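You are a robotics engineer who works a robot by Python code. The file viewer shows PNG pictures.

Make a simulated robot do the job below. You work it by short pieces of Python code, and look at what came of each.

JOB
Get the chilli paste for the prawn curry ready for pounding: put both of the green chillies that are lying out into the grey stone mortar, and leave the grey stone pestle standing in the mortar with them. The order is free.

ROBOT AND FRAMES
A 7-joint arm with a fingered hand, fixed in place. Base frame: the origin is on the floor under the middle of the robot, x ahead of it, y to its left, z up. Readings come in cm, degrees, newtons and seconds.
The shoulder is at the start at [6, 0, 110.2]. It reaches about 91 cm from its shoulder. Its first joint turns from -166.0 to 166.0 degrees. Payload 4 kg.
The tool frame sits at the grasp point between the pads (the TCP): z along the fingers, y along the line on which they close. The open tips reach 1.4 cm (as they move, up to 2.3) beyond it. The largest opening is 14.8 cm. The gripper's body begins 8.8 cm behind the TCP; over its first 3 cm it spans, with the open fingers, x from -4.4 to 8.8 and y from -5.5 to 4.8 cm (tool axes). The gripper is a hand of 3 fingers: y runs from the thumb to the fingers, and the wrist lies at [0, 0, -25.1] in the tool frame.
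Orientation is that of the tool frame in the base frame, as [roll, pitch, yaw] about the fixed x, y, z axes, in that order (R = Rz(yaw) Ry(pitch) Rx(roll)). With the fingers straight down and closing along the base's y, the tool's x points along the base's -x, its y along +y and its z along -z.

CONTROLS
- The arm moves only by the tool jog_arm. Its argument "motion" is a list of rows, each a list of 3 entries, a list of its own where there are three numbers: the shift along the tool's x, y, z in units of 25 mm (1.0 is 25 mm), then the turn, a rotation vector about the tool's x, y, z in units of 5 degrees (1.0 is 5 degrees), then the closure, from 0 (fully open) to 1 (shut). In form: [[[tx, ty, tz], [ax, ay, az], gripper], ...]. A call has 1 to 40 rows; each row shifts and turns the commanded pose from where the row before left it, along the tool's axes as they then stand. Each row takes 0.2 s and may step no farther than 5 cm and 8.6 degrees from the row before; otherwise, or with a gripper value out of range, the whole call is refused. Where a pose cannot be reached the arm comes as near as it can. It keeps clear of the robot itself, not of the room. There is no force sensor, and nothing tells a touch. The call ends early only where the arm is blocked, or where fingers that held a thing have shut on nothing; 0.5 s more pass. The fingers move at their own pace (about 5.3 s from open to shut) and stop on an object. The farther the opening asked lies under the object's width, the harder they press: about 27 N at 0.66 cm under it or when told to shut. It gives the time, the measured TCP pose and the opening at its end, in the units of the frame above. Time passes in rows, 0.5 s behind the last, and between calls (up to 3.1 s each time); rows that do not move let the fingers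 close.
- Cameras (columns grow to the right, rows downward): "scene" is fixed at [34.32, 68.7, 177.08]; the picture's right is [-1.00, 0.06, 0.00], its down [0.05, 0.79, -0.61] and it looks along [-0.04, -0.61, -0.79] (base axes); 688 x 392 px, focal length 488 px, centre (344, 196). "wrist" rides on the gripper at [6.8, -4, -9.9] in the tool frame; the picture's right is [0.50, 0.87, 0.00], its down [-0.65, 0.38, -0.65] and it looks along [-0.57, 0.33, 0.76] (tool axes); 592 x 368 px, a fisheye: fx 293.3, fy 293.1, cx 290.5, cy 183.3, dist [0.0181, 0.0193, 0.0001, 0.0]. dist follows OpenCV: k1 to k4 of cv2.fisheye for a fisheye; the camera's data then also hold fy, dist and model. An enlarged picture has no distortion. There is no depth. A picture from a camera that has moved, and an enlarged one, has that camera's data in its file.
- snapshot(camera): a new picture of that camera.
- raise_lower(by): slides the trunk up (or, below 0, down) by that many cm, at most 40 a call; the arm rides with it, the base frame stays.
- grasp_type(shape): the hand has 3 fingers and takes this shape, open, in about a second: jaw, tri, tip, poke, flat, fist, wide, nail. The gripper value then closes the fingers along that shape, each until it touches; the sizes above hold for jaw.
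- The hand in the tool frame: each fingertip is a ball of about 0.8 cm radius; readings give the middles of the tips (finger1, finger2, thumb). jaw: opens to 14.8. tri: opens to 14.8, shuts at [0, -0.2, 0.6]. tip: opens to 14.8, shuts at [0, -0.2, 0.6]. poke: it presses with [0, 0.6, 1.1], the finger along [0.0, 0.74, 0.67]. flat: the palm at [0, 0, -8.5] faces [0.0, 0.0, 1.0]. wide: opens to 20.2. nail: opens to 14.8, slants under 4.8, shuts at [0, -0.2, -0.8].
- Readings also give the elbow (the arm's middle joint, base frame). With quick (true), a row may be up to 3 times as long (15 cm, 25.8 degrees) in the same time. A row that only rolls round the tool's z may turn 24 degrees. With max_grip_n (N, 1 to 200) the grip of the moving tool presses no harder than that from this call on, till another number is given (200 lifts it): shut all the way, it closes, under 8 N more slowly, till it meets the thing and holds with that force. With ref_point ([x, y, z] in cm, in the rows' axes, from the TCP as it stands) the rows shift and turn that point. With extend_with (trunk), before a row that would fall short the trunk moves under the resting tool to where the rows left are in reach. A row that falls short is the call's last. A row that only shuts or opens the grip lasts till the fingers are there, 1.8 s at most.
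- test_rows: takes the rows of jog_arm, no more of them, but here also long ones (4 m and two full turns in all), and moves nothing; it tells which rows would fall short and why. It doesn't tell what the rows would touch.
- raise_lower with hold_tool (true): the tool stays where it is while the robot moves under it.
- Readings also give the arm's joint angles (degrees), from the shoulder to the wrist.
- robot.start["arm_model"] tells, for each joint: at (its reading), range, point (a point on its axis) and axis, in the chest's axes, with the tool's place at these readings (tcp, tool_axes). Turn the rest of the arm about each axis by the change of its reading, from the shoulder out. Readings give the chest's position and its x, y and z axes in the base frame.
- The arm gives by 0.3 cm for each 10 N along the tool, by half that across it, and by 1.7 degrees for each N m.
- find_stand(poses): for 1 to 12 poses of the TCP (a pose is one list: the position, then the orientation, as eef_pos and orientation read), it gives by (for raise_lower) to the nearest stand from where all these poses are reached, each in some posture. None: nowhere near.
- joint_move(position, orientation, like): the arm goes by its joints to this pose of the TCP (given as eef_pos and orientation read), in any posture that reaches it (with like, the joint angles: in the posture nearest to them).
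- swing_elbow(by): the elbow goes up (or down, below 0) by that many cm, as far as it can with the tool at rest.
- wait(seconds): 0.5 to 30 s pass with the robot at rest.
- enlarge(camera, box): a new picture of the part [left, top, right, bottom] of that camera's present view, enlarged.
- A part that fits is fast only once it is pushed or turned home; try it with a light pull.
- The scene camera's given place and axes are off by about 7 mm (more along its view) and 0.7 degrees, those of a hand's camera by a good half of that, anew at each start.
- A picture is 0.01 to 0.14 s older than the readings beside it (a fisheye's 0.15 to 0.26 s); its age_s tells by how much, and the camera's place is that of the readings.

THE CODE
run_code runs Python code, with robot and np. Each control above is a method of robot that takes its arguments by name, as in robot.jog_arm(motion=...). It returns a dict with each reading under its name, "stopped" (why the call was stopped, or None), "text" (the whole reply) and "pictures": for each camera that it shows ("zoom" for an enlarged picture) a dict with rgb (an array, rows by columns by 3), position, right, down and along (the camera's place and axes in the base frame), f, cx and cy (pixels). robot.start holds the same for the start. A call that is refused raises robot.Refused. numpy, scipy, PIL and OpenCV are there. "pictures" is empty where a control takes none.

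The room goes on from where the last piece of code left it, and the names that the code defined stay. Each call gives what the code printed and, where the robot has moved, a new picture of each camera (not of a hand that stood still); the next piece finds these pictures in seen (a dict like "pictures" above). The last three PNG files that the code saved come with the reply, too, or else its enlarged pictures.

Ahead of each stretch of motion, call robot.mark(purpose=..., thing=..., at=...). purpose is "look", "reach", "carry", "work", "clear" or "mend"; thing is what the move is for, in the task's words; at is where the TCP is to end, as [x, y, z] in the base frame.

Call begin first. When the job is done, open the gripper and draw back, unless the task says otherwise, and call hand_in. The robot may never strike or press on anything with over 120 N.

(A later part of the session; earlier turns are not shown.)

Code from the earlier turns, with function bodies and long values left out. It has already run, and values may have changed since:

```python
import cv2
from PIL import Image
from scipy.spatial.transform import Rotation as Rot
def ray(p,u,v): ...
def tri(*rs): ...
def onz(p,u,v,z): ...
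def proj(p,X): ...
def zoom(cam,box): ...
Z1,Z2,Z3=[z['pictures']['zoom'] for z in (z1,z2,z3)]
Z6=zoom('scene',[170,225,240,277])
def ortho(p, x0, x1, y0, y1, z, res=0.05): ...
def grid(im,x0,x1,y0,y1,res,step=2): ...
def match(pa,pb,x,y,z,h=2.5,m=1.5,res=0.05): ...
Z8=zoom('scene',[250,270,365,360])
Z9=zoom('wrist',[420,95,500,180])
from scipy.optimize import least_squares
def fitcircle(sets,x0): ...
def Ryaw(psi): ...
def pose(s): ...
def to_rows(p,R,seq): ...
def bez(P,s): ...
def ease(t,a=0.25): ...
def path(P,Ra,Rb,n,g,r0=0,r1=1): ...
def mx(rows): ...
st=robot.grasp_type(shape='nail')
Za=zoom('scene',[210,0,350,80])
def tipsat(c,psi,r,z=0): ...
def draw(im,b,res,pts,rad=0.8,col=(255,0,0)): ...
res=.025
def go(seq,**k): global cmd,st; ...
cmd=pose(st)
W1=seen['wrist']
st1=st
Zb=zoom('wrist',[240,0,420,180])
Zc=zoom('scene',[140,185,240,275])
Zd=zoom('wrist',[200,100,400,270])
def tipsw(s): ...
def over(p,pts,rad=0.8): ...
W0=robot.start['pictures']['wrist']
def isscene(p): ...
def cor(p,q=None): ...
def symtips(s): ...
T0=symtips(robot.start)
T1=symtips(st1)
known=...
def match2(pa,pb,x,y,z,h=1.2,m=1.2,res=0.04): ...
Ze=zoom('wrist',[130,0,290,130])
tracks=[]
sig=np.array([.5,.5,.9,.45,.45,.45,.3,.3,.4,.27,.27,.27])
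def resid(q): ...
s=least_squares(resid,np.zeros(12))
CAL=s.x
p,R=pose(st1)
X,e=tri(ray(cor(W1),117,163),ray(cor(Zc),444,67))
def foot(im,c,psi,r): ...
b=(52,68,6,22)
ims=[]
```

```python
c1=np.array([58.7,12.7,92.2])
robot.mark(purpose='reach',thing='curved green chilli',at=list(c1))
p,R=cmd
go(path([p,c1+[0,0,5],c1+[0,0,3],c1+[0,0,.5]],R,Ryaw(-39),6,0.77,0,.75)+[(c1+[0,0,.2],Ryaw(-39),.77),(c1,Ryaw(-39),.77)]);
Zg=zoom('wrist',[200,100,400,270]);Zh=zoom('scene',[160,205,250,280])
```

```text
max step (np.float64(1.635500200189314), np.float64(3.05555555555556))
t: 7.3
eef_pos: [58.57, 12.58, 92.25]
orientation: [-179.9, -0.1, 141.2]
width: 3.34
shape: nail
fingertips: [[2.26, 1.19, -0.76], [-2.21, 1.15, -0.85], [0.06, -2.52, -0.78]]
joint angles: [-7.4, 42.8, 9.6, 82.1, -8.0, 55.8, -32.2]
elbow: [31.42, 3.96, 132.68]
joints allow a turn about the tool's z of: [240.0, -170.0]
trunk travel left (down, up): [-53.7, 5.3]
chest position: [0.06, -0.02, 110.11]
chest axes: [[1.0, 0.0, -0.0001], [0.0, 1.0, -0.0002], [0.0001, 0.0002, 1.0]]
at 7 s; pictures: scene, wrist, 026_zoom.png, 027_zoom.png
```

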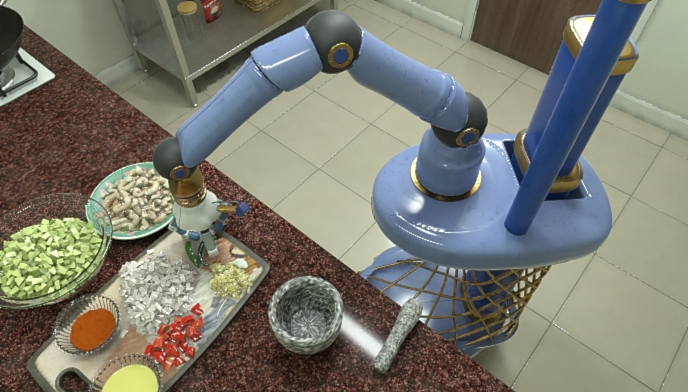

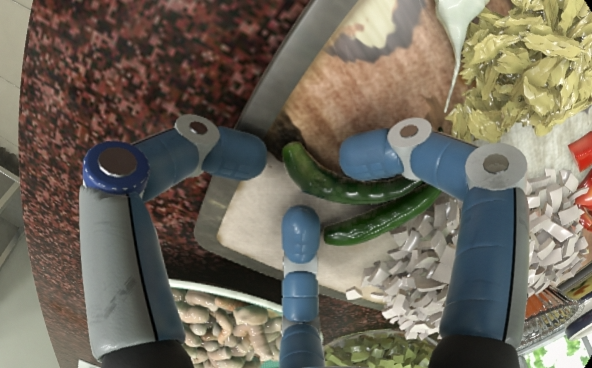

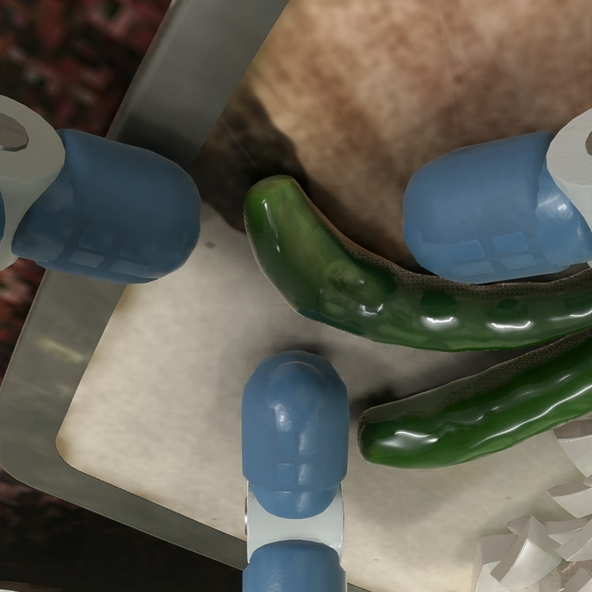

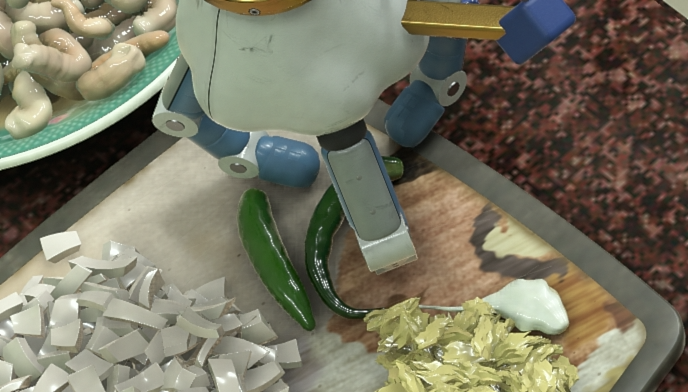

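```python
st2=st
Zi=zoom('wrist',[280,0,460,150])
new=[]
for x,y in [(54,15),(53.5,16),(55,15.5),(55.5,14),(54.5,14),(54.5,17),(55.5,16.5)]:
    ob=[(Zb,proj(cor(Zb),np.array([x,y,92.13]))[0])]
    for P in (Zi,Z6,Z3):
        uv,s=match2(cor(Zb),cor(P),x,y,92.13,h=.9,m=.5,res=.025)
        if s>.6: ob.append((P,uv))
        if uv is not None: print((x,y),round(s,2),*tri(ray(cor(Zb),*ob[0][1]),ray(cor(P),*uv)))
    if len(ob)>1:new.append((True,ob))
tracks+=new
s=least_squares(resid,CAL);CAL=s.x;print(CAL,s.cost);resid(CAL)
print({k:(np.mean(v),np.std(v),len(v)) for k,v in resid.zs.items()})
```

```text
(54, 15) 0.97 [54.05 15.06 91.82] [0.017952262890076825, 0.01795226289008039]
(54, 15) 0.98 [53.98 15.   92.1 ] [0.022382959242238886, 0.022382959242237103]
(54, 15) 0.99 [54.   15.01 92.1 ] [0.00778834612144834, 0.007788346121441807]
(53.5, 16) 0.93 [53.53 16.07 91.82] [0.013755378661295361, 0.013755378661282219]
(53.5, 16) 0.95 [53.5 16.  92.1] [0.009879768237411492, 0.009879768237396808]
(53.5, 16) 0.95 [53.5  16.01 92.09] [0.0071238808805726885, 0.007123880880571704]
(55, 15.5) 0.94 [55.07 15.58 91.78] [0.0229235978923442, 0.02292359789233815]
(55, 15.5) 0.94 [54.98 15.5  92.1 ] [0.022866423552555047, 0.022866423552555935]
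(55, 15.5) 0.94 [55.   15.52 92.05] [0.0173234705268437, 0.017323470526828845]
(55.5, 14) 0.88 [55.63 14.06 91.62] [0.022409789402190093, 0.022409789402190867]
(55.5, 14) 0.86 [55.48 14.   92.13] [0.023233840254114208, 0.023233840254115217]
(55.5, 14) 0.85 [55.52 14.01 92.05] [0.0014918927722633948, 0.001491892772258986]
(54.5, 14) 0.93 [54.59 14.06 91.63] [0.022534392908293097, 0.022534392908290537]
(54.5, 14) 0.95 [54.48 14.   92.13] [0.023545488916038252, 0.023545488916017626]
(54.5, 14) 0.94 [54.51 14.01 92.02] [0.010168287051811517, 0.010168287051828269]
(54.5, 17) 0.95 [54.55 17.07 91.85] [0.004934288053590719, 0.004934288053582934]
(54.5, 17) 0.97 [54.48 17.   92.1 ] [0.02267186504872889, 0.02267186504873941]
(54.5, 17) 0.97 [54.5  17.02 92.09] [0.007030513506055587, 0.0070305135060465115]
(55.5, 16.5) 0.65 [55.61 16.61 91.67] [0.010164012538152972, 0.010164012538161075]
(55.5, 16.5) 0.82 [55.48 16.5  92.1 ] [0.02303941374947996, 0.02303941374946011]
(55.5, 16.5) 0.82 [55.5  16.51 92.09] [0.007798098795657303, 0.007798098795658693]
[ 0.44 -0.23 -1.72 -0.06  0.13  0.9  -0.45 -0.    0.13  0.35 -0.14 -0.07] 12.878129782794424
{True: (np.float64(92.0496326777089), np.float64(0.01781857058415689), 14), False: (np.float64(91.0569743659191), np.float64(0.020855345475342478), 10)}
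at 7 s; pictures: 029_zoom.png
```

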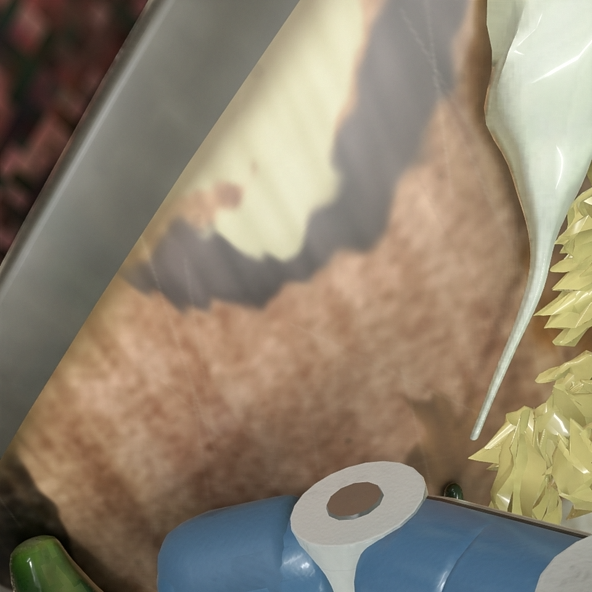

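```python
c1=np.array([58.75,12.75,91.95])
robot.mark(purpose='reach',thing='curved green chilli',at=list(c1))
go([(c1,Ryaw(-39),.77),(c1,Ryaw(-39),1.0)],max_grip_n=5);
Zg=zoom('wrist',[200,100,400,270]);Zh=zoom('scene',[160,205,250,280])
```

```text
max step (np.float64(0.2598076211353312), np.float64(0.0))
t: 9.1
eef_pos: [58.62, 12.69, 91.9]
orientation: [-179.9, -0.1, 141.2]
width: 1.53
shape: nail
fingertips: [[1.29, 0.67, -0.97], [-1.28, 0.71, -0.88], [-0.06, -1.65, -0.91]]
joint angles: [-7.4, 43.0, 9.6, 82.2, -8.0, 55.5, -32.2]
elbow: [31.1, 3.95, 132.24]
joints allow a turn about the tool's z of: [240.0, -170.0]
trunk travel left (down, up): [-53.7, 5.3]
chest position: [0.06, -0.03, 110.11]
chest axes: [[1.0, 0.0, -0.0001], [0.0, 1.0, -0.0001], [0.0001, 0.0001, 1.0]]
at 9 s; pictures: scene, wrist, 031_zoom.png, 032_zoom.png
```

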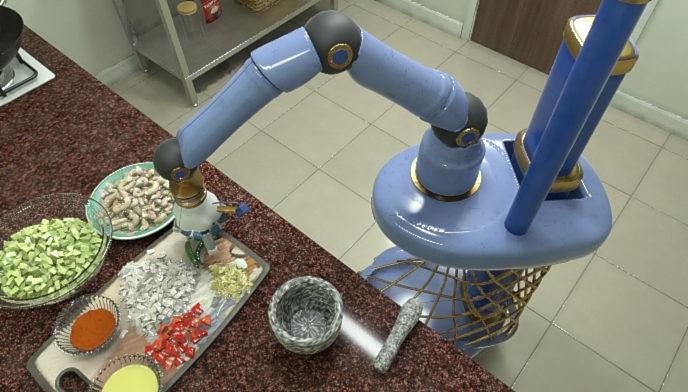

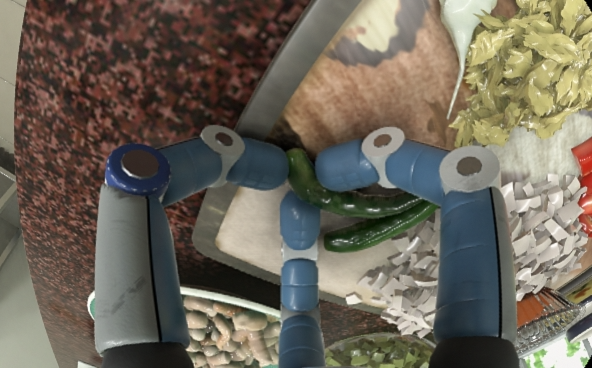

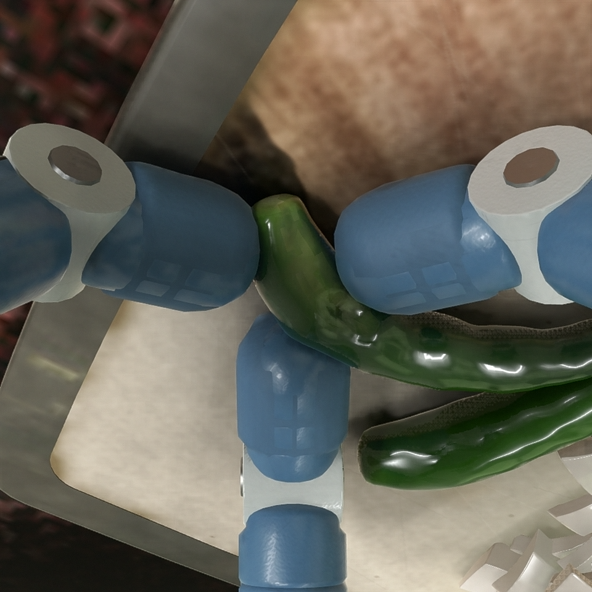

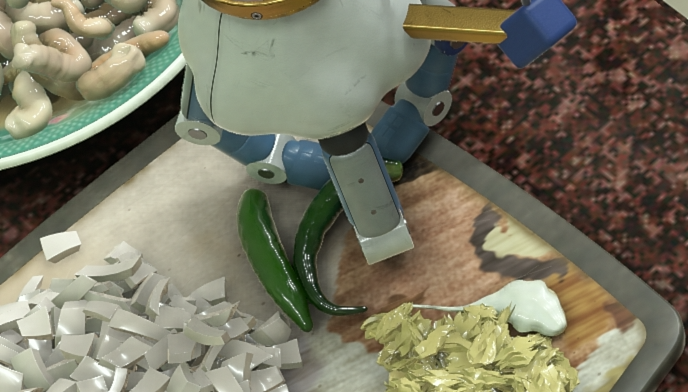

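```python
robot.mark(purpose='carry',thing='curved green chilli',at=[38.5,32.5,100])
go([(c1+[0,0,h],Ryaw(-39),1.0) for h in (.5,1.3,2.1,2.9,3.9,5.0)]);
Zg=zoom('wrist',[240,100,460,290]);Zh=zoom('scene',[160,205,250,280])
print('floor centre',*tri(ray(cor(Z8),348,238),ray(cor(Z9),240,275)))
rimpts=[(Z8,[(207,185),(338,56),(469,175),(340,298),(245,96),(430,91),(430,262),(245,266)]),(Z9,[(153,405),(180,330),(250,262),(335,216),(180,468),(250,493),(330,482),(380,460)])]
print('inner rim',*fitcircle([(cor(P),q) for P,q in rimpts],[38,33,100,5]))
```

```text
max step (np.float64(1.0999999999999943), np.float64(0.0))
t: 11.1
eef_pos: [58.78, 12.84, 96.98]
orientation: [-180.0, 0.0, 141.2]
width: 1.48
shape: nail
fingertips: [[1.27, 0.69, -0.89], [-1.28, 0.71, -0.88], [0.0, -1.47, -0.93]]
joint angles: [-7.2, 39.3, 10.2, 79.2, -7.3, 62.1, -32.7]
elbow: [29.87, 3.54, 134.05]
joints allow a turn about the tool's z of: [240.0, -170.0]
trunk travel left (down, up): [-53.7, 5.3]
chest position: [0.07, -0.03, 110.11]
chest axes: [[1.0, 0.0, -0.0001], [0.0, 1.0, -0.0001], [0.0001, 0.0001, 1.0]]
floor centre [38.55 33.84 94.27] [0.14539038820058686, 0.14539038820058248]
inner rim [ 38.45  33.6  100.07   5.15] [-0.03 -0.01  0.06 -0.07 -0.01 -0.1   0.08 -0.09  0.02  0.02 -0.04  0.04
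  0.05  0.08  0.05 -0.06]
at 11 s; pictures: scene, wrist, 035_zoom.png, 036_zoom.png
```

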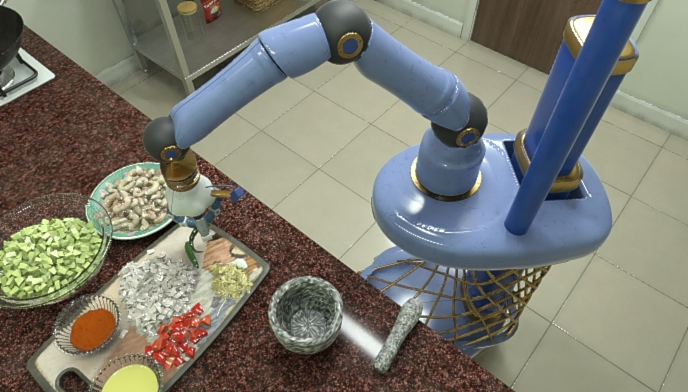

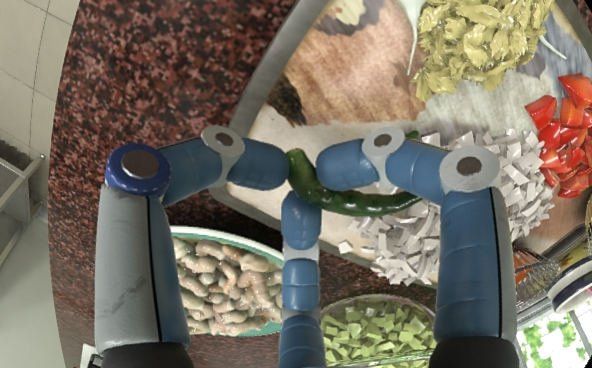

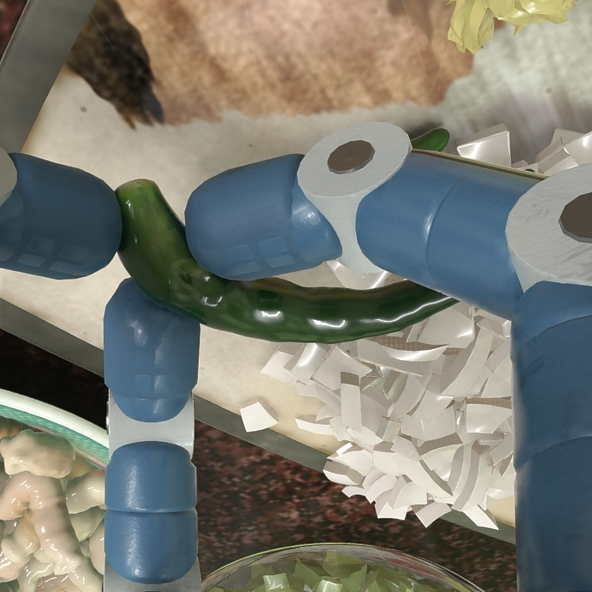

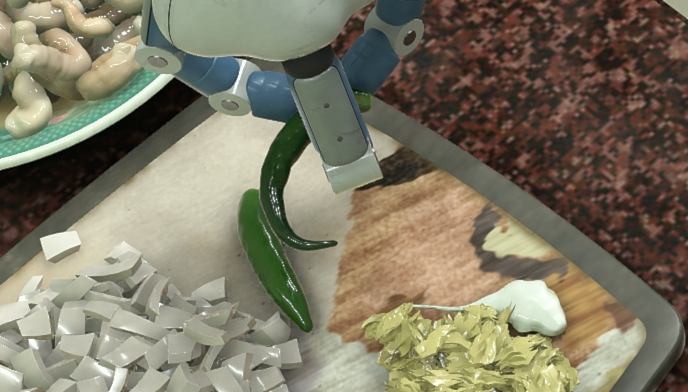

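```python
p,R=pose(st);W=cor(seen['wrist'])
for uv in [(224,140),(141,162)]:
    o,d=ray(W,*uv);o=R.inv().apply(o-p);d=R.inv().apply(d);print(o+d*(1.0-o[0])/d[0])
print('mid ring',*fitcircle([(cor(Z8),[(232,220),(255,155),(340,111),(420,140),(452,200)]),(cor(Z9),[(165,408),(240,402),(310,375),(355,345)])],[38,33,97,4]))
print('floor',*fitcircle([(cor(Z8),[(273,240),(348,168),(424,235),(296,188),(400,187)]),(cor(Z9),[(190,340),(260,322),(310,280),(333,235)])],[38,33,94,3]))
ch=np.array([onz(cor(Zh),u,v,p[2]+zz) for (u,v),zz in [((367,101),.6),((295,135),.7),((275,170),.6),((271,205),.5),((290,238),.4),((335,243),.3)]])
ch=np.vstack([ch[:1],p+[0,0.1,.7],ch[1:]]);chr_=np.array([.5,.7,.65,.55,.45,.3,.15]);print(ch-p)
CH=R.inv().apply(ch-p)
MC=np.array([38.45,33.62])
prof=np.array([[0,94.2],[3.15,94.1],[4.6,96.9],[5.15,100.07],[6.0,100.07],[6.55,99.3],[6.55,95],[5.5,91],[0,91]])
def sdf(X):
    X=np.atleast_2d(X);q=np.stack([np.hypot(X[:,0]-MC[0],X[:,1]-MC[1]),X[:,2]],1)
    d=np.full(len(q),1e9)
    for a,b_ in zip(prof[:-1],prof[1:]):
        t=np.clip((q-a)@(b_-a)/((b_-a)@(b_-a)),0,1);d=np.minimum(d,np.linalg.norm(q-a-t[:,None]*(b_-a),axis=1))
    ins=np.array([cv2.pointPolygonTest(prof.astype(np.float32),(float(a),float(c)),False)>0 for a,c in q])
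    return np.where(ins,-d,d)
def nailhand(r):
    t=(r-1.5)/1.0
    J=np.array([[r,-.88],[3.6+.93*t,-1.76],[5.4+.63*t,-4.6],[3.8,-9.5]]);rad=[.88,1.15,1.3,1.2];P=[];Rr=[]
    for d in ([.866,.5],[-.866,.5],[0,-1]):
        for i in range(3):
            for s in (0,.33,.66):
                j=J[i]*(1-s)+J[i+1]*s;P.append([d[0]*j[0],d[1]*j[0],j[1]]);Rr.append(rad[i] if s==0 else (0.9 if i==0 else 1.0))
    return np.array(P),np.array(Rr)
from scipy.optimize import minimize
def bestrelease(CH,chr_,psi,maxtilt,ropen=2.3,cl=.45):
    H=[nailhand(1.5),nailhand(ropen)];P=np.vstack([H[0][0],H[1][0],CH]);rr=np.r_[H[0][1],H[1][1],chr_];w=chr_**2/np.sum(chr_**2)
    def Rq(q): return Rot.from_rotvec([q[3],q[4],0])*Ryaw(psi)
    def con(q):
        X=Rq(q).apply(P)+q[:3];C=X[-len(CH):]
        return np.r_[sdf(X)-rr-cl,np.radians(maxtilt)**2+1e-6-q[3]**2-q[4]**2,4.5-chr_-np.hypot(*(C[:,:2]-MC).T)]
    best=None
    for k in range(6):
        rg=np.random.default_rng(k);c=Ryaw(psi).apply(CH).mean(0)
        s=minimize(lambda q:(w@(Rq(q).apply(CH)+q[:3]))[2],np.r_[MC-c[:2]+rg.normal(0,.3,2),101,rg.normal(0,.05,2)],constraints={'type':'ineq','fun':con},method='SLSQP')
        if con(s.x).min()>-.02 and(best is None or s.fun<best.fun):best=s
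    return best.x[:3],np.degrees(best.x[3:]),best.fun
for mt in (1,10,20,30,40): print(mt,*bestrelease(CH,chr_,-25,mt))
```

```text
[ 1.   -3.79 -1.97]
[ 1.   -5.66 -4.38]
mid ring [38.59 33.47 95.88  4.58] [-0.12 -0.05  0.03 -0.02  0.02  0.23 -0.06 -0.06  0.03]
floor [38.48 33.62 93.66  3.17] [-0.08 -0.01  0.05  0.03 -0.03  0.06  0.02 -0.04 -0.01]
[[-1.36 -0.23  0.6 ]
 [ 0.    0.1   0.7 ]
 [ 1.19  1.2   0.7 ]
 [ 1.8   2.66  0.6 ]
 [ 1.81  4.15  0.5 ]
 [ 0.97  5.59  0.4 ]
 [-0.69  5.87  0.3 ]]
1 [39.   32.15 99.88] [-0.94 -0.35] 100.48161122684425
10 [38.73 32.06 99.54] [-8.95 -4.46] 99.92083931935431
20 [39.54 31.73 99.38] [-16.31  -9.87] 99.54804023642473
30 [39.54 31.73 99.38] [-16.31  -9.87] 99.54804015303594
40 [39.54 31.73 99.38] [-16.31  -9.87] 99.54804015303594
at 11 s; pictures: none, as the robot has not moved
```

```python
prof=np.array([[0,94.0],[3.15,93.7],[4.58,95.9],[5.15,100.07],[6.0,100.07],[6.55,99.3],[6.55,95],[5.5,91],[0,91]])
rel1=np.array([38.8,32.05,99.65]);Rr1=Rot.from_rotvec([-9,-4.5,0],degrees=True)*Ryaw(-25)
robot.mark(purpose='carry',thing='curved green chilli',at=list(rel1))
p,R=cmd
go(path([p,p+[0,0,8],rel1+[5,-5,10],rel1+[0,0,3.5]],R,Rr1,14,1.0));
W2=seen['wrist'];st3=st
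Zj=zoom('wrist',[190,20,480,290]);Zk=zoom('scene',[250,240,365,360])
```

```text
max step (np.float64(3.0784575143109585), np.float64(1.538062673245524))
t: 14.4
eef_pos: [38.71, 32.11, 103.13]
orientation: [-173.7, 7.6, 155.4]
width: 1.48
shape: nail
fingertips: [[1.27, 0.69, -0.89], [-1.28, 0.71, -0.88], [0.0, -1.47, -0.93]]
joint angles: [-36.1, 24.6, 17.5, 93.7, -17.2, 68.2, -5.4]
elbow: [19.16, 10.94, 139.01]
joints allow a turn about the tool's z of: [190.0, -200.0]
trunk travel left (down, up): [-53.7, 5.3]
chest position: [0.06, -0.02, 110.11]
chest axes: [[1.0, 0.0, -0.0001], [0.0, 1.0, -0.0002], [0.0001, 0.0002, 1.0]]
at 14 s; pictures: scene, wrist, 039_zoom.png, 040_zoom.png
```

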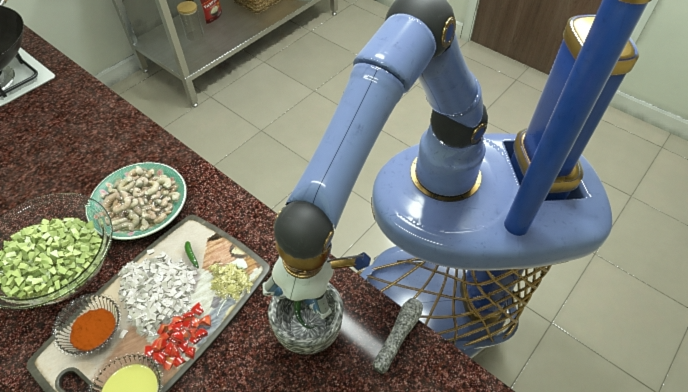

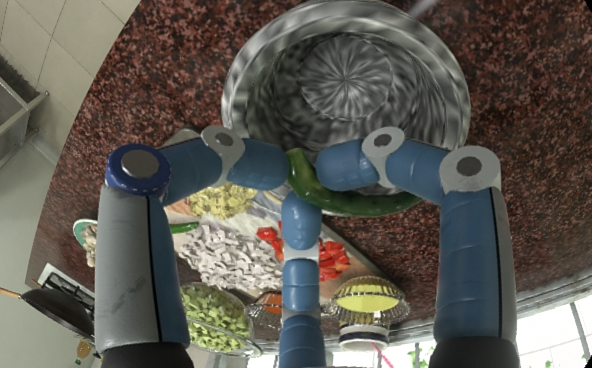

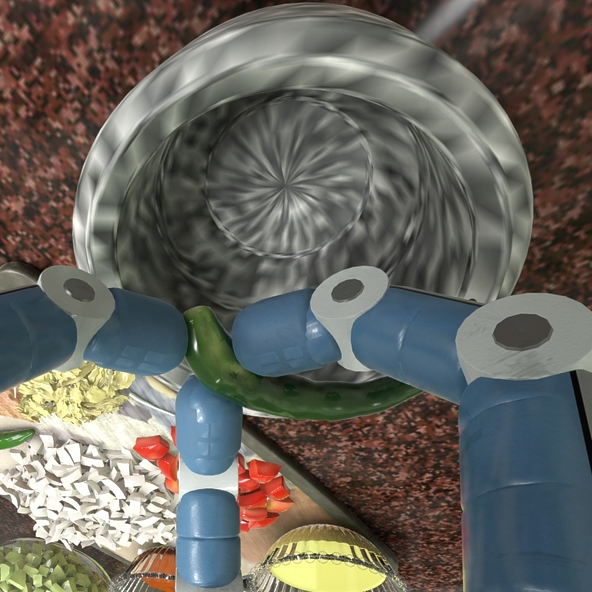

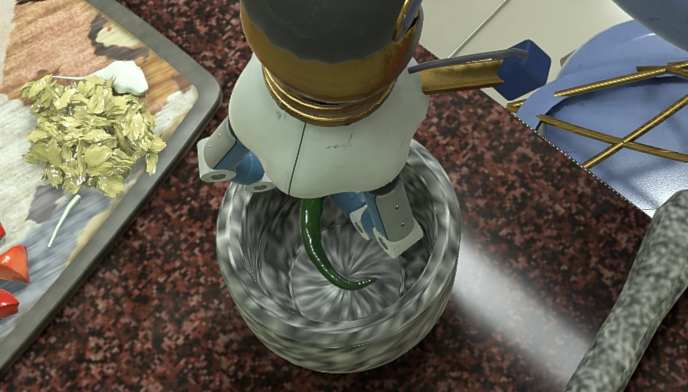

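```python
print('floor centre',*tri(ray(cor(Z8),348,238),ray(cor(Z9),240,275),ray(cor(Zj),287,186)))
rimpts.append((Zj,[(117,240),(135,170),(200,112),(300,88),(400,116),(460,180),(474,250)]))
print('inner rim',*fitcircle([(cor(P),q) for P,q in rimpts],[38,33,100,5]))
def rings(P,rs):
    im=np.ascontiguousarray(P['rgb']).astype(np.uint8).copy();t=np.linspace(0,6.283,80)
    for r,z in rs:
        uv=proj(cor(P),np.stack([MC[0]+r*np.cos(t),MC[1]+r*np.sin(t),z+0*t],1));cv2.polylines(im,[np.round(uv*16).astype(np.int32)],True,(255,0,0),1,cv2.LINE_AA,4)
    return im
Image.fromarray(rings(Zj,prof[1:6])).save('a.png')
Zl=zoom('scene',[160,222,230,277])
b=(54,70,8,24)
Image.fromarray(grid(ortho(cor(Zl),*b,92.6,res),*b,res)).save('o.png')
```

```text
floor centre [38.46 33.85 94.15] [0.06606442309394289, 0.25705852232185616, 0.21269427271631502]
inner rim [ 38.48  33.68 100.03   5.13] [-0.04  0.11  0.1  -0.14  0.05  0.01  0.06 -0.15  0.05  0.07  0.02  0.11
  0.05  0.07  0.03 -0.08 -0.25 -0.1  -0.1  -0.07 -0.02  0.06  0.16]
at 14 s; pictures: a.png, o.png
```

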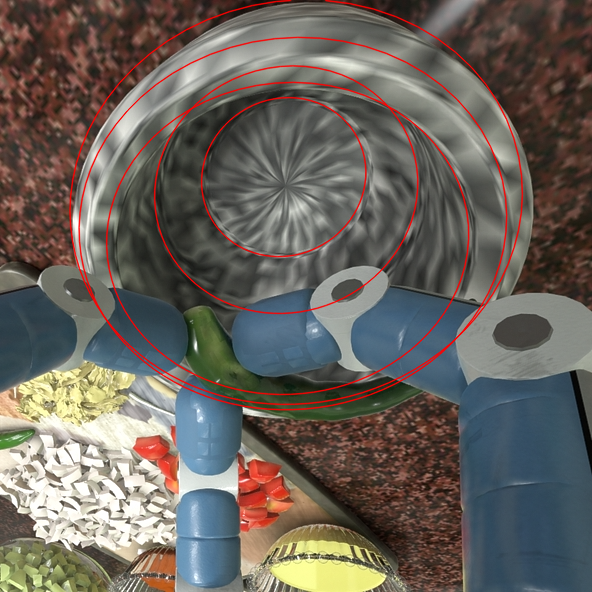

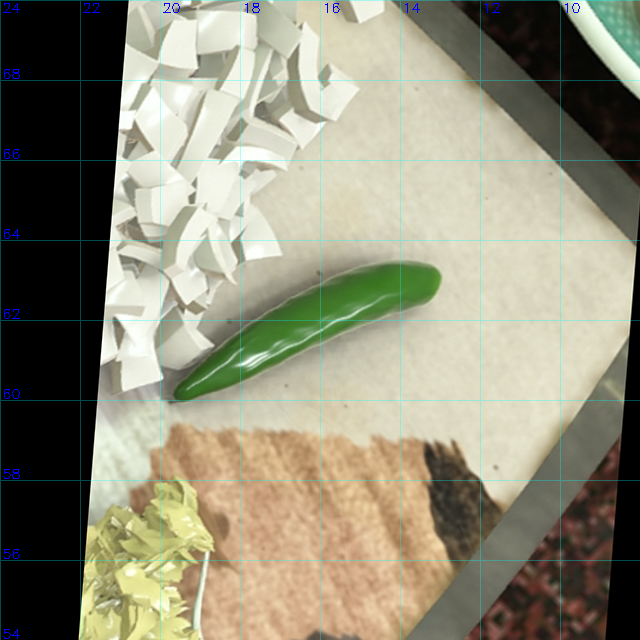

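```python
MC=np.array([38.5,33.8])
rel1=np.array([38.8,32.35,99.65])
P,rr=nailhand(2.5);print('clear',(sdf(Rr1.apply(P)+rel1)-rr).min(),(sdf(Rr1.apply(CH)+rel1)-chr_).min())
robot.mark(purpose='carry',thing='curved green chilli',at=list(rel1))
p,R=cmd
go(path([p,rel1],R,Rr1,4,1.0))
robot.mark(purpose='clear',thing='curved green chilli',at=list(rel1))
go([(rel1,Rr1,.77)]);
Zj2=zoom('wrist',[190,20,480,290]);Zk=zoom('scene',[250,260,365,360])
```

```text
clear 0.49105425761606625 0.4195033041838667
max step (np.float64(1.170944538016692), np.float64(1.8333777447399337e-15))
t: 15.7
eef_pos: [38.7, 32.32, 99.66]
orientation: [-173.8, 8.0, 155.4]
width: 1.49
shape: nail
fingertips: [[1.28, 0.62, -0.91], [-1.28, 0.71, -0.88], [0.01, -1.63, -0.76]]
joint angles: [-37.0, 27.4, 16.8, 96.2, -18.9, 63.1, -3.2]
elbow: [20.24, 11.92, 138.25]
joints allow a turn about the tool's z of: [240.0, -200.0]
trunk travel left (down, up): [-53.7, 5.3]
chest position: [0.06, -0.05, 110.12]
chest axes: [[1.0, -0.0002, -0.0001], [0.0002, 1.0, 0.0001], [0.0001, -0.0001, 1.0]]
max step (np.float64(0.0), np.float64(0.0))
t: 17.0
eef_pos: [38.79, 32.46, 99.49]
orientation: [-173.8, 8.0, 155.4]
width: 3.13
shape: nail
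fingertips: [[2.18, 1.19, -0.8], [-2.18, 1.24, -0.74], [0.06, -2.53, -0.82]]
joint angles: [-37.0, 27.4, 16.8, 96.1, -19.0, 63.1, -3.2]
elbow: [20.08, 12.06, 138.89]
joints allow a turn about the tool's z of: [240.0, -200.0]
trunk travel left (down, up): [-53.7, 5.3]
chest position: [0.05, -0.02, 110.11]
chest axes: [[1.0, 0.0, 0.0], [0.0, 1.0, -0.0002], [0.0, 0.0002, 1.0]]
at 17 s; pictures: scene, wrist, 045_zoom.png, 046_zoom.png
```

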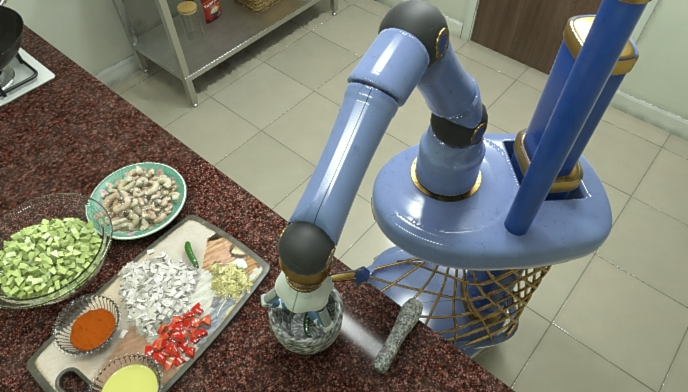

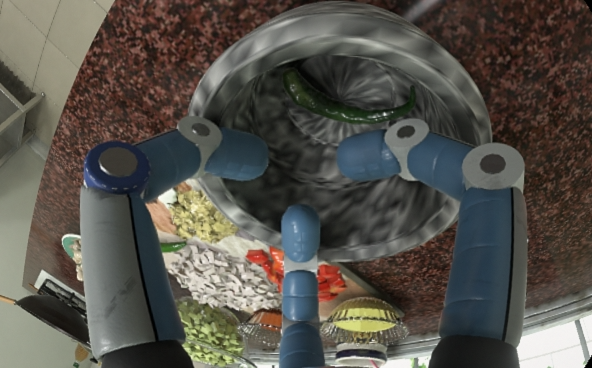

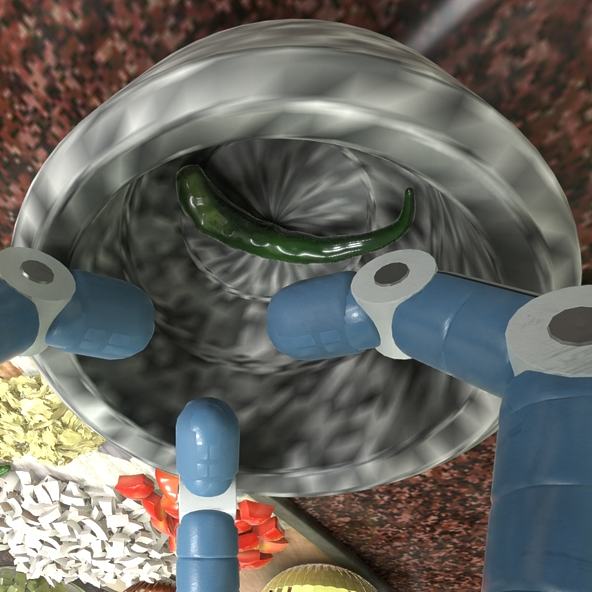

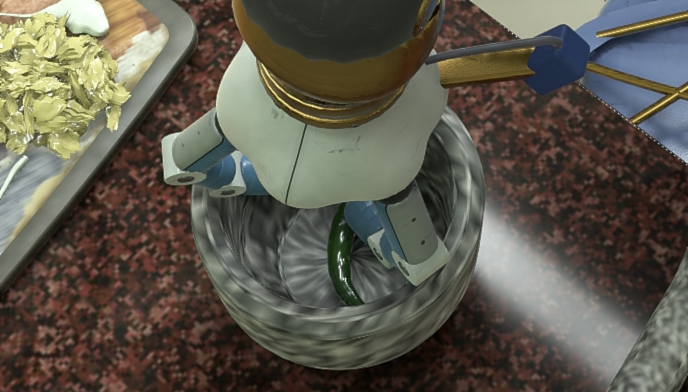

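```python
b=(58,72,10,22);res=.02
ims=[]
for P in (Zl,Zd,Z3):
    im=grid(ortho(cor(P),*b,92.6,res),*b,res);foot(im,[62.85,15.45,93],-17,2.5);ims.append(im)
Image.fromarray(np.hstack(ims)).save('o.png')
```

```text
at 17 s; pictures: o.png
```

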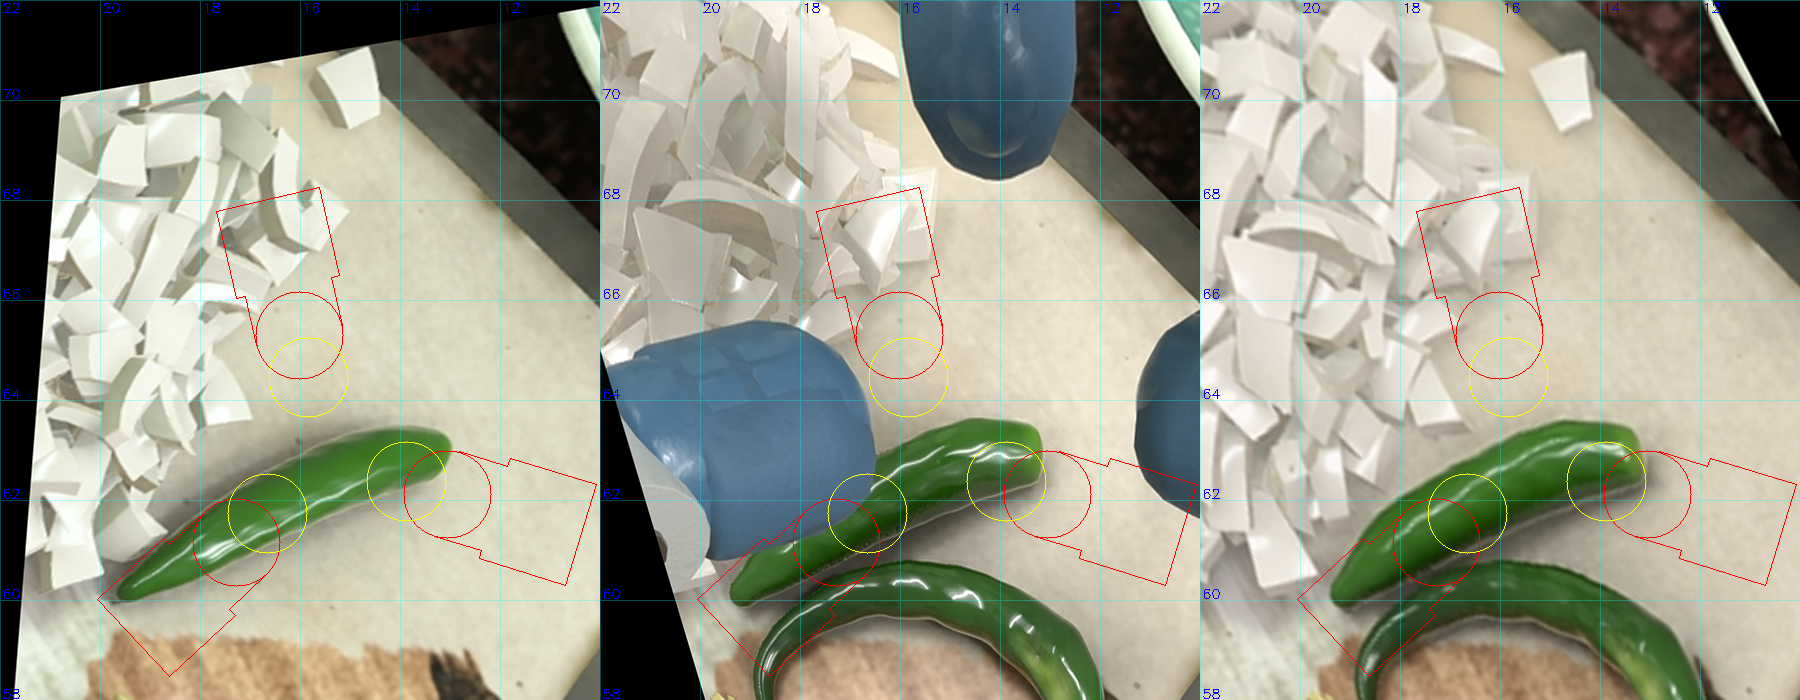

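```python
b=(56,70,9,21);res=.02
def foot(im,c,psi,r,rc=2.1):
    draw(im,b,res,tipsat(c,psi,r),.88);draw(im,b,res,tipsat(c,psi,rc),col=(255,255,0))
    for t in tipsat(c,psi,1.)-np.array(c):
        n=np.array([-t[1],t[0],0]);q=[np.array(c)+t*a+n*w for a,w in [(r,.88),(r+1,.88),(r+1,1.0),(r+2.8,1.0),(r+2.8,-1.0),(r+1,-1.0),(r+1,-.88),(r,-.88)]]
        cv2.polylines(im,[np.array([[(b[3]-a[1])/res,(b[1]-a[0])/res] for a in q]).astype(np.int32)],False,(255,0,0),1)
ims=[]
for P in (Zl,Z3):
    im=grid(ortho(cor(P),*b,92.6,res),*b,res);foot(im,[61.65,15.1,93],-14,2.8);ims.append(im)
Image.fromarray(np.hstack(ims)).save('o.png')
def fromortho(P,c,r,b,res,z):
    X=np.array([b[1]-r*res,b[3]-c*res,z]);P=cor(P);d=X-P['position'];return P['position'],d/np.linalg.norm(d)
bb=(58,72,10,22)
for a,c in [((275,290),(1447-1200,287)),((251,421),(1459-1200,424)),((320,248),(1524-1200,250)),((256,310),(1457-1200,305)),((303,250),(1480-1200,283))]:
    print(tri(fromortho(Zl,*a,bb,.02,92.6),fromortho(Z3,*c,bb,.02,92.6)))
```

```text
(array([65.97, 16.82, 93.08]), [0.04842345260220409, 0.048423452602209864])
(array([63.63, 16.89, 92.45]), [0.005869940728931943, 0.005869940728939086])
(array([67.06, 15.55, 92.52]), [0.005772167682800272, 0.005772167682790621])
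(array([65.84, 16.86, 92.61]), [0.0446749006163584, 0.04467490061637046])
(array([66.57, 16.28, 92.84]), [0.33551445982428807, 0.3355144598242918])
at 17 s; pictures: o.png
```

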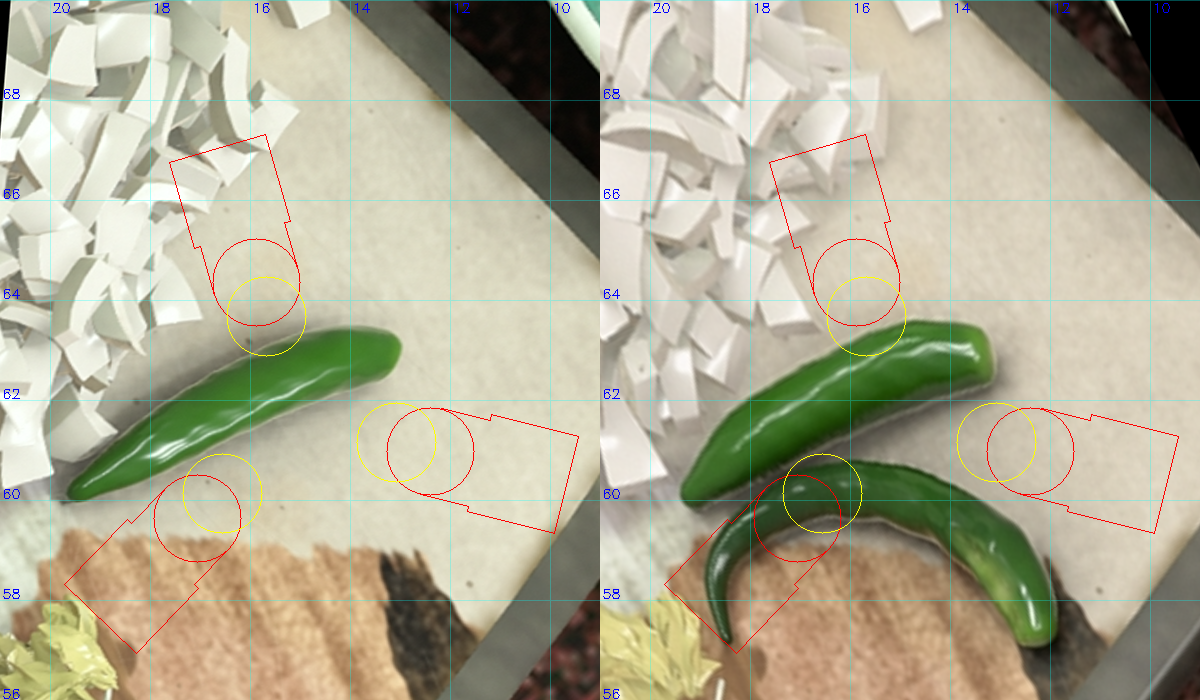

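```python
p,R=cmd
up=np.array([40.3,31.0,105.5])
robot.mark(purpose='clear',thing='curved green chilli',at=list(up))
go(path([p,p+[0,0,4],up],R,Ryaw(-23),4,.77,0.1,1))
c2=np.array([61.65,15.4,93.4])
robot.mark(purpose='reach',thing='straight green chilli',at=list(c2))
st=robot.grasp_type(shape='jaw')
p,R=cmd
go(path([p,p+[6,-4,2],c2+[-2,1.5,13],c2+[0,0,5.5]],R,Ryaw(-12),17,.722),max_grip_n=200);
Zm=zoom('wrist',[200,30,420,250]);Zn=zoom('scene',[140,195,240,285]);st4=st
b=(56,70,9,21);res=.02
ims=[]
for P in (Zl,Zm):
    im=grid(ortho(cor(P),*b,92.6,res),*b,res);draw(im,b,res,tipsw(st),.88);ims.append(im)
Image.fromarray(np.hstack(ims)).save('o.png')
Image.fromarray(over(cor(Zm),tipsw(st))).save('a.png');Image.fromarray(over(cor(Zn),tipsw(st))).save('b.png')
```

```text
max step (np.float64(2.1198569510754663), np.float64(3.562028099581991))
t: 18.3
eef_pos: [40.14, 31.08, 105.46]
orientation: [179.8, -0.1, 157.2]
width: 3.14
shape: nail
fingertips: [[2.18, 1.19, -0.8], [-2.14, 1.18, -0.78], [0.06, -2.53, -0.82]]
joint angles: [-26.6, 21.4, 20.0, 93.8, -7.7, 66.1, -18.6]
elbow: [19.3, 8.17, 140.37]
joints allow a turn about the tool's z of: [200.0, -190.0]
trunk travel left (down, up): [-53.7, 5.3]
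chest position: [0.04, -0.02, 110.11]
chest axes: [[1.0, 0.0, 0.0001], [0.0, 1.0, -0.0002], [-0.0001, 0.0002, 1.0]]
max step (np.float64(2.278758030886239), np.float64(0.8088235294117678))
t: 23.1
eef_pos: [61.48, 15.37, 98.78]
orientation: [-179.9, 0.0, 168.3]
width: 4.17
shape: jaw
fingertips: [[2.43, 1.41, 0.62], [-2.47, 1.41, 0.64], [0.05, -2.85, 0.59]]
joint angles: [-7.0, 44.9, 15.6, 66.4, -11.7, 70.2, -56.1]
elbow: [31.89, 3.98, 131.62]
joints allow a turn about the tool's z of: [250.0, -130.0]
trunk travel left (down, up): [-53.7, 5.3]
chest position: [0.06, -0.03, 110.11]
chest axes: [[1.0, 0.0, 0.0], [0.0, 1.0, -0.0001], [0.0, 0.0001, 1.0]]
at 23 s; pictures: scene, wrist, o.png, a.png, b.png
```

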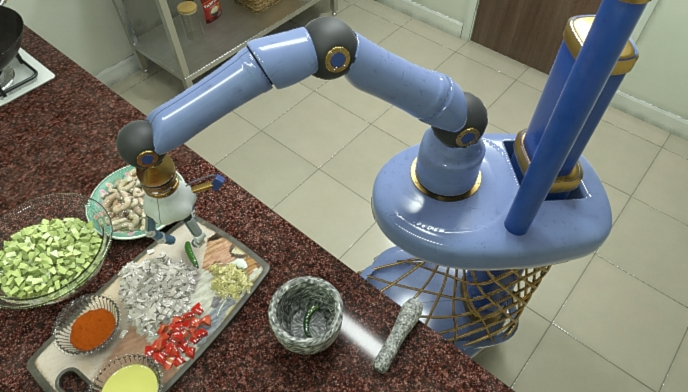

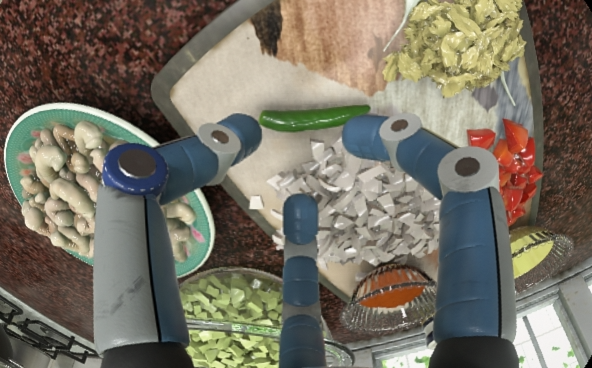

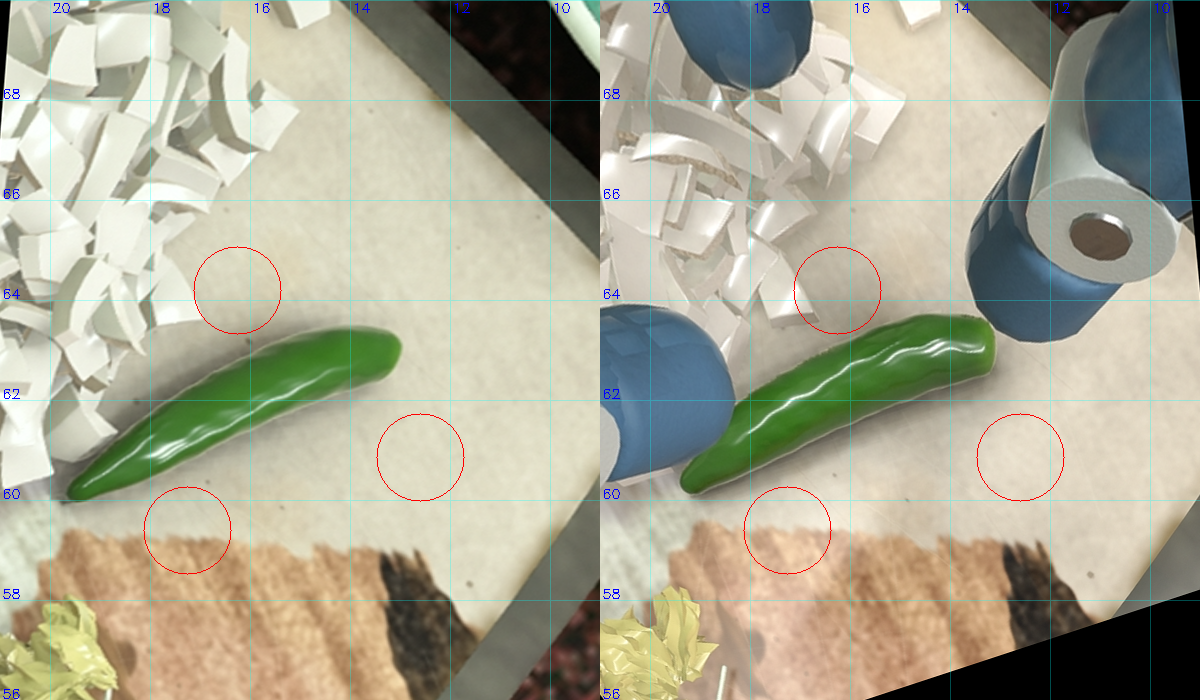

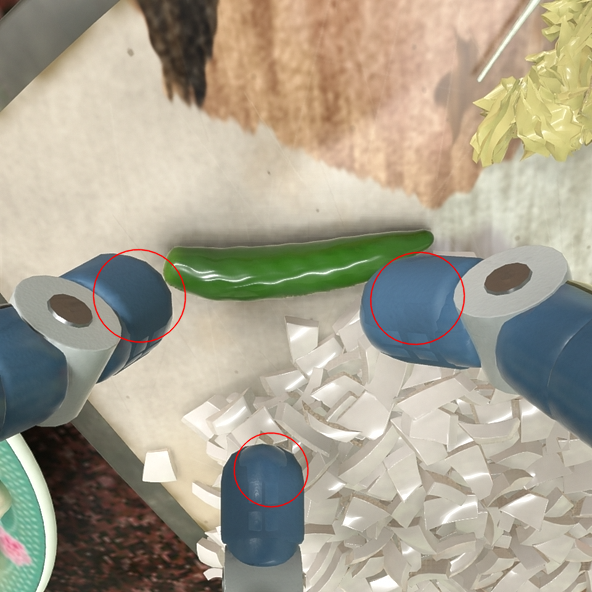

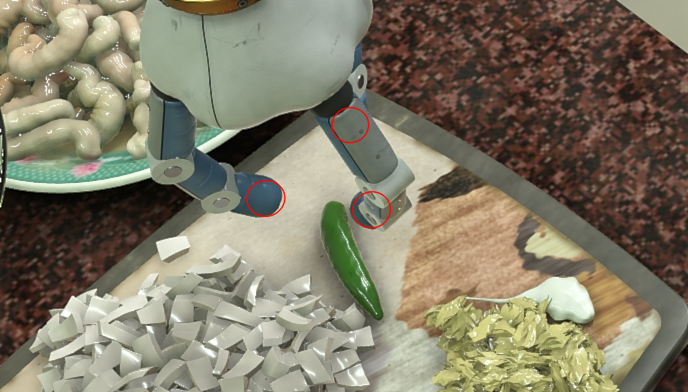

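```python
for P,s in [(W0,robot.start),(Z3,robot.start),(W1,st1),(Zd,st1),(Zb,st1),(Zi,st2),(W2,st3),(Zj,st3),(seen['wrist'],st4),(Zm,st4)]:
    p,R=pose(s);print(R.inv().apply(P['position']-p),R.inv().apply(P['right'])*100,R.inv().apply(P['along'])*100)
z=robot.snapshot(camera='wrist');print(z['text'])
p,R=pose(robot.start);Wt=dict(W0);Wt['position']=R.inv().apply(W0['position']-p)
for k in('right','down','along'):Wt[k]=R.inv().apply(W0[k])
Wt=cor(Wt)
def capT(uv,which):
    o,d=ray(Wt,*uv)
    n,e=(np.array([1,0,0]),np.array([0,-1,0])) if which=='t' else (np.array([.5,-.866,0]),np.array([.866,.5,0]))
    X=o+d*(1.0-o@n)/(d@n);return np.array([X@e,X[2]])
print(capT((219,137),'t'),capT((137,162),'t'),capT((400,125),'f'),capT((468,166),'f'))
print('nail',capT((199,127),'t'),capT((117,163),'t'),capT((408,130),'f'),capT((496,163),'f'))
print(proj(Wt,np.array(st['fingertips'])))
```

```text
[ 6.69 -4.01 -9.88] [50.01 86.6  -0.07] [-56.68  32.79  75.59]
[ 6.69 -4.01 -9.88] [50.01 86.6  -0.07] [-56.68  32.79  75.59]
[ 6.74 -3.84 -9.98] [49.94 86.63  0.13] [-56.79  32.62  75.57]
[ 6.74 -3.84 -9.98] [49.94 86.63  0.13] [-56.79  32.62  75.57]
[ 6.74 -3.84 -9.98] [49.94 86.63  0.13] [-56.79  32.62  75.57]
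[ 6.7  -3.76 -9.82] [49.97 86.63 -0.03] [-56.8   32.79  75.48]
[-19.18 -11.51  -0.02] [ 27.    95.26 -14.09] [-52.49  26.82  80.79]
[ 6.7  -3.87 -9.96] [50.04 86.58  0.13] [-56.73  32.68  75.58]
[  6.54  -4.02 -10.06] [49.88 86.68  0.04] [-56.72  32.61  75.62]
[  6.54  -4.02 -10.06] [49.88 86.68  0.04] [-56.72  32.61  75.62]
taken
[ 3.95 -1.77] [ 5.74 -4.3 ] [ 4.28 -1.15] [ 5.38 -4.2 ]
nail [ 4.68 -1.71] [ 6.17 -4.62] [ 4.43 -1.61] [ 6.09 -4.51]
[[362.76 136.83]
 [302.23 208.06]
 [246.07 135.17]]
at 23 s; pictures: none, as the robot has not moved
```

```python
c2=np.array([61.8,15.3,93.42]);R2=Ryaw(-13)
robot.mark(purpose='reach',thing='straight green chilli',at=list(c2))
p,R=cmd
go(path([p,c2+[0,0,2.5],c2+[0,0,.3]],R,R2,5,.722)+[(c2,R2,.722)]);
Zg=zoom('wrist',[200,80,400,260]);Zh=zoom('scene',[140,205,240,285])
```

```text
max step (np.float64(1.3823598846952458), np.float64(0.2500000000000015))
t: 24.4
eef_pos: [61.71, 15.34, 93.61]
orientation: [-179.7, -0.1, 167.3]
width: 4.22
shape: jaw
fingertips: [[2.43, 1.41, 0.62], [-2.47, 1.41, 0.64], [0.05, -2.85, 0.59]]
joint angles: [-7.3, 48.7, 14.7, 69.1, -12.4, 63.8, -54.6]
elbow: [33.2, 4.17, 129.88]
joints allow a turn about the tool's z of: [260.0, -130.0]
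trunk travel left (down, up): [-53.7, 5.3]
chest position: [0.06, -0.02, 110.12]
chest axes: [[1.0, 0.0, -0.0001], [0.0, 1.0, -0.0002], [0.0001, 0.0002, 1.0]]
at 25 s; pictures: scene, wrist, 056_zoom.png, 057_zoom.png
```

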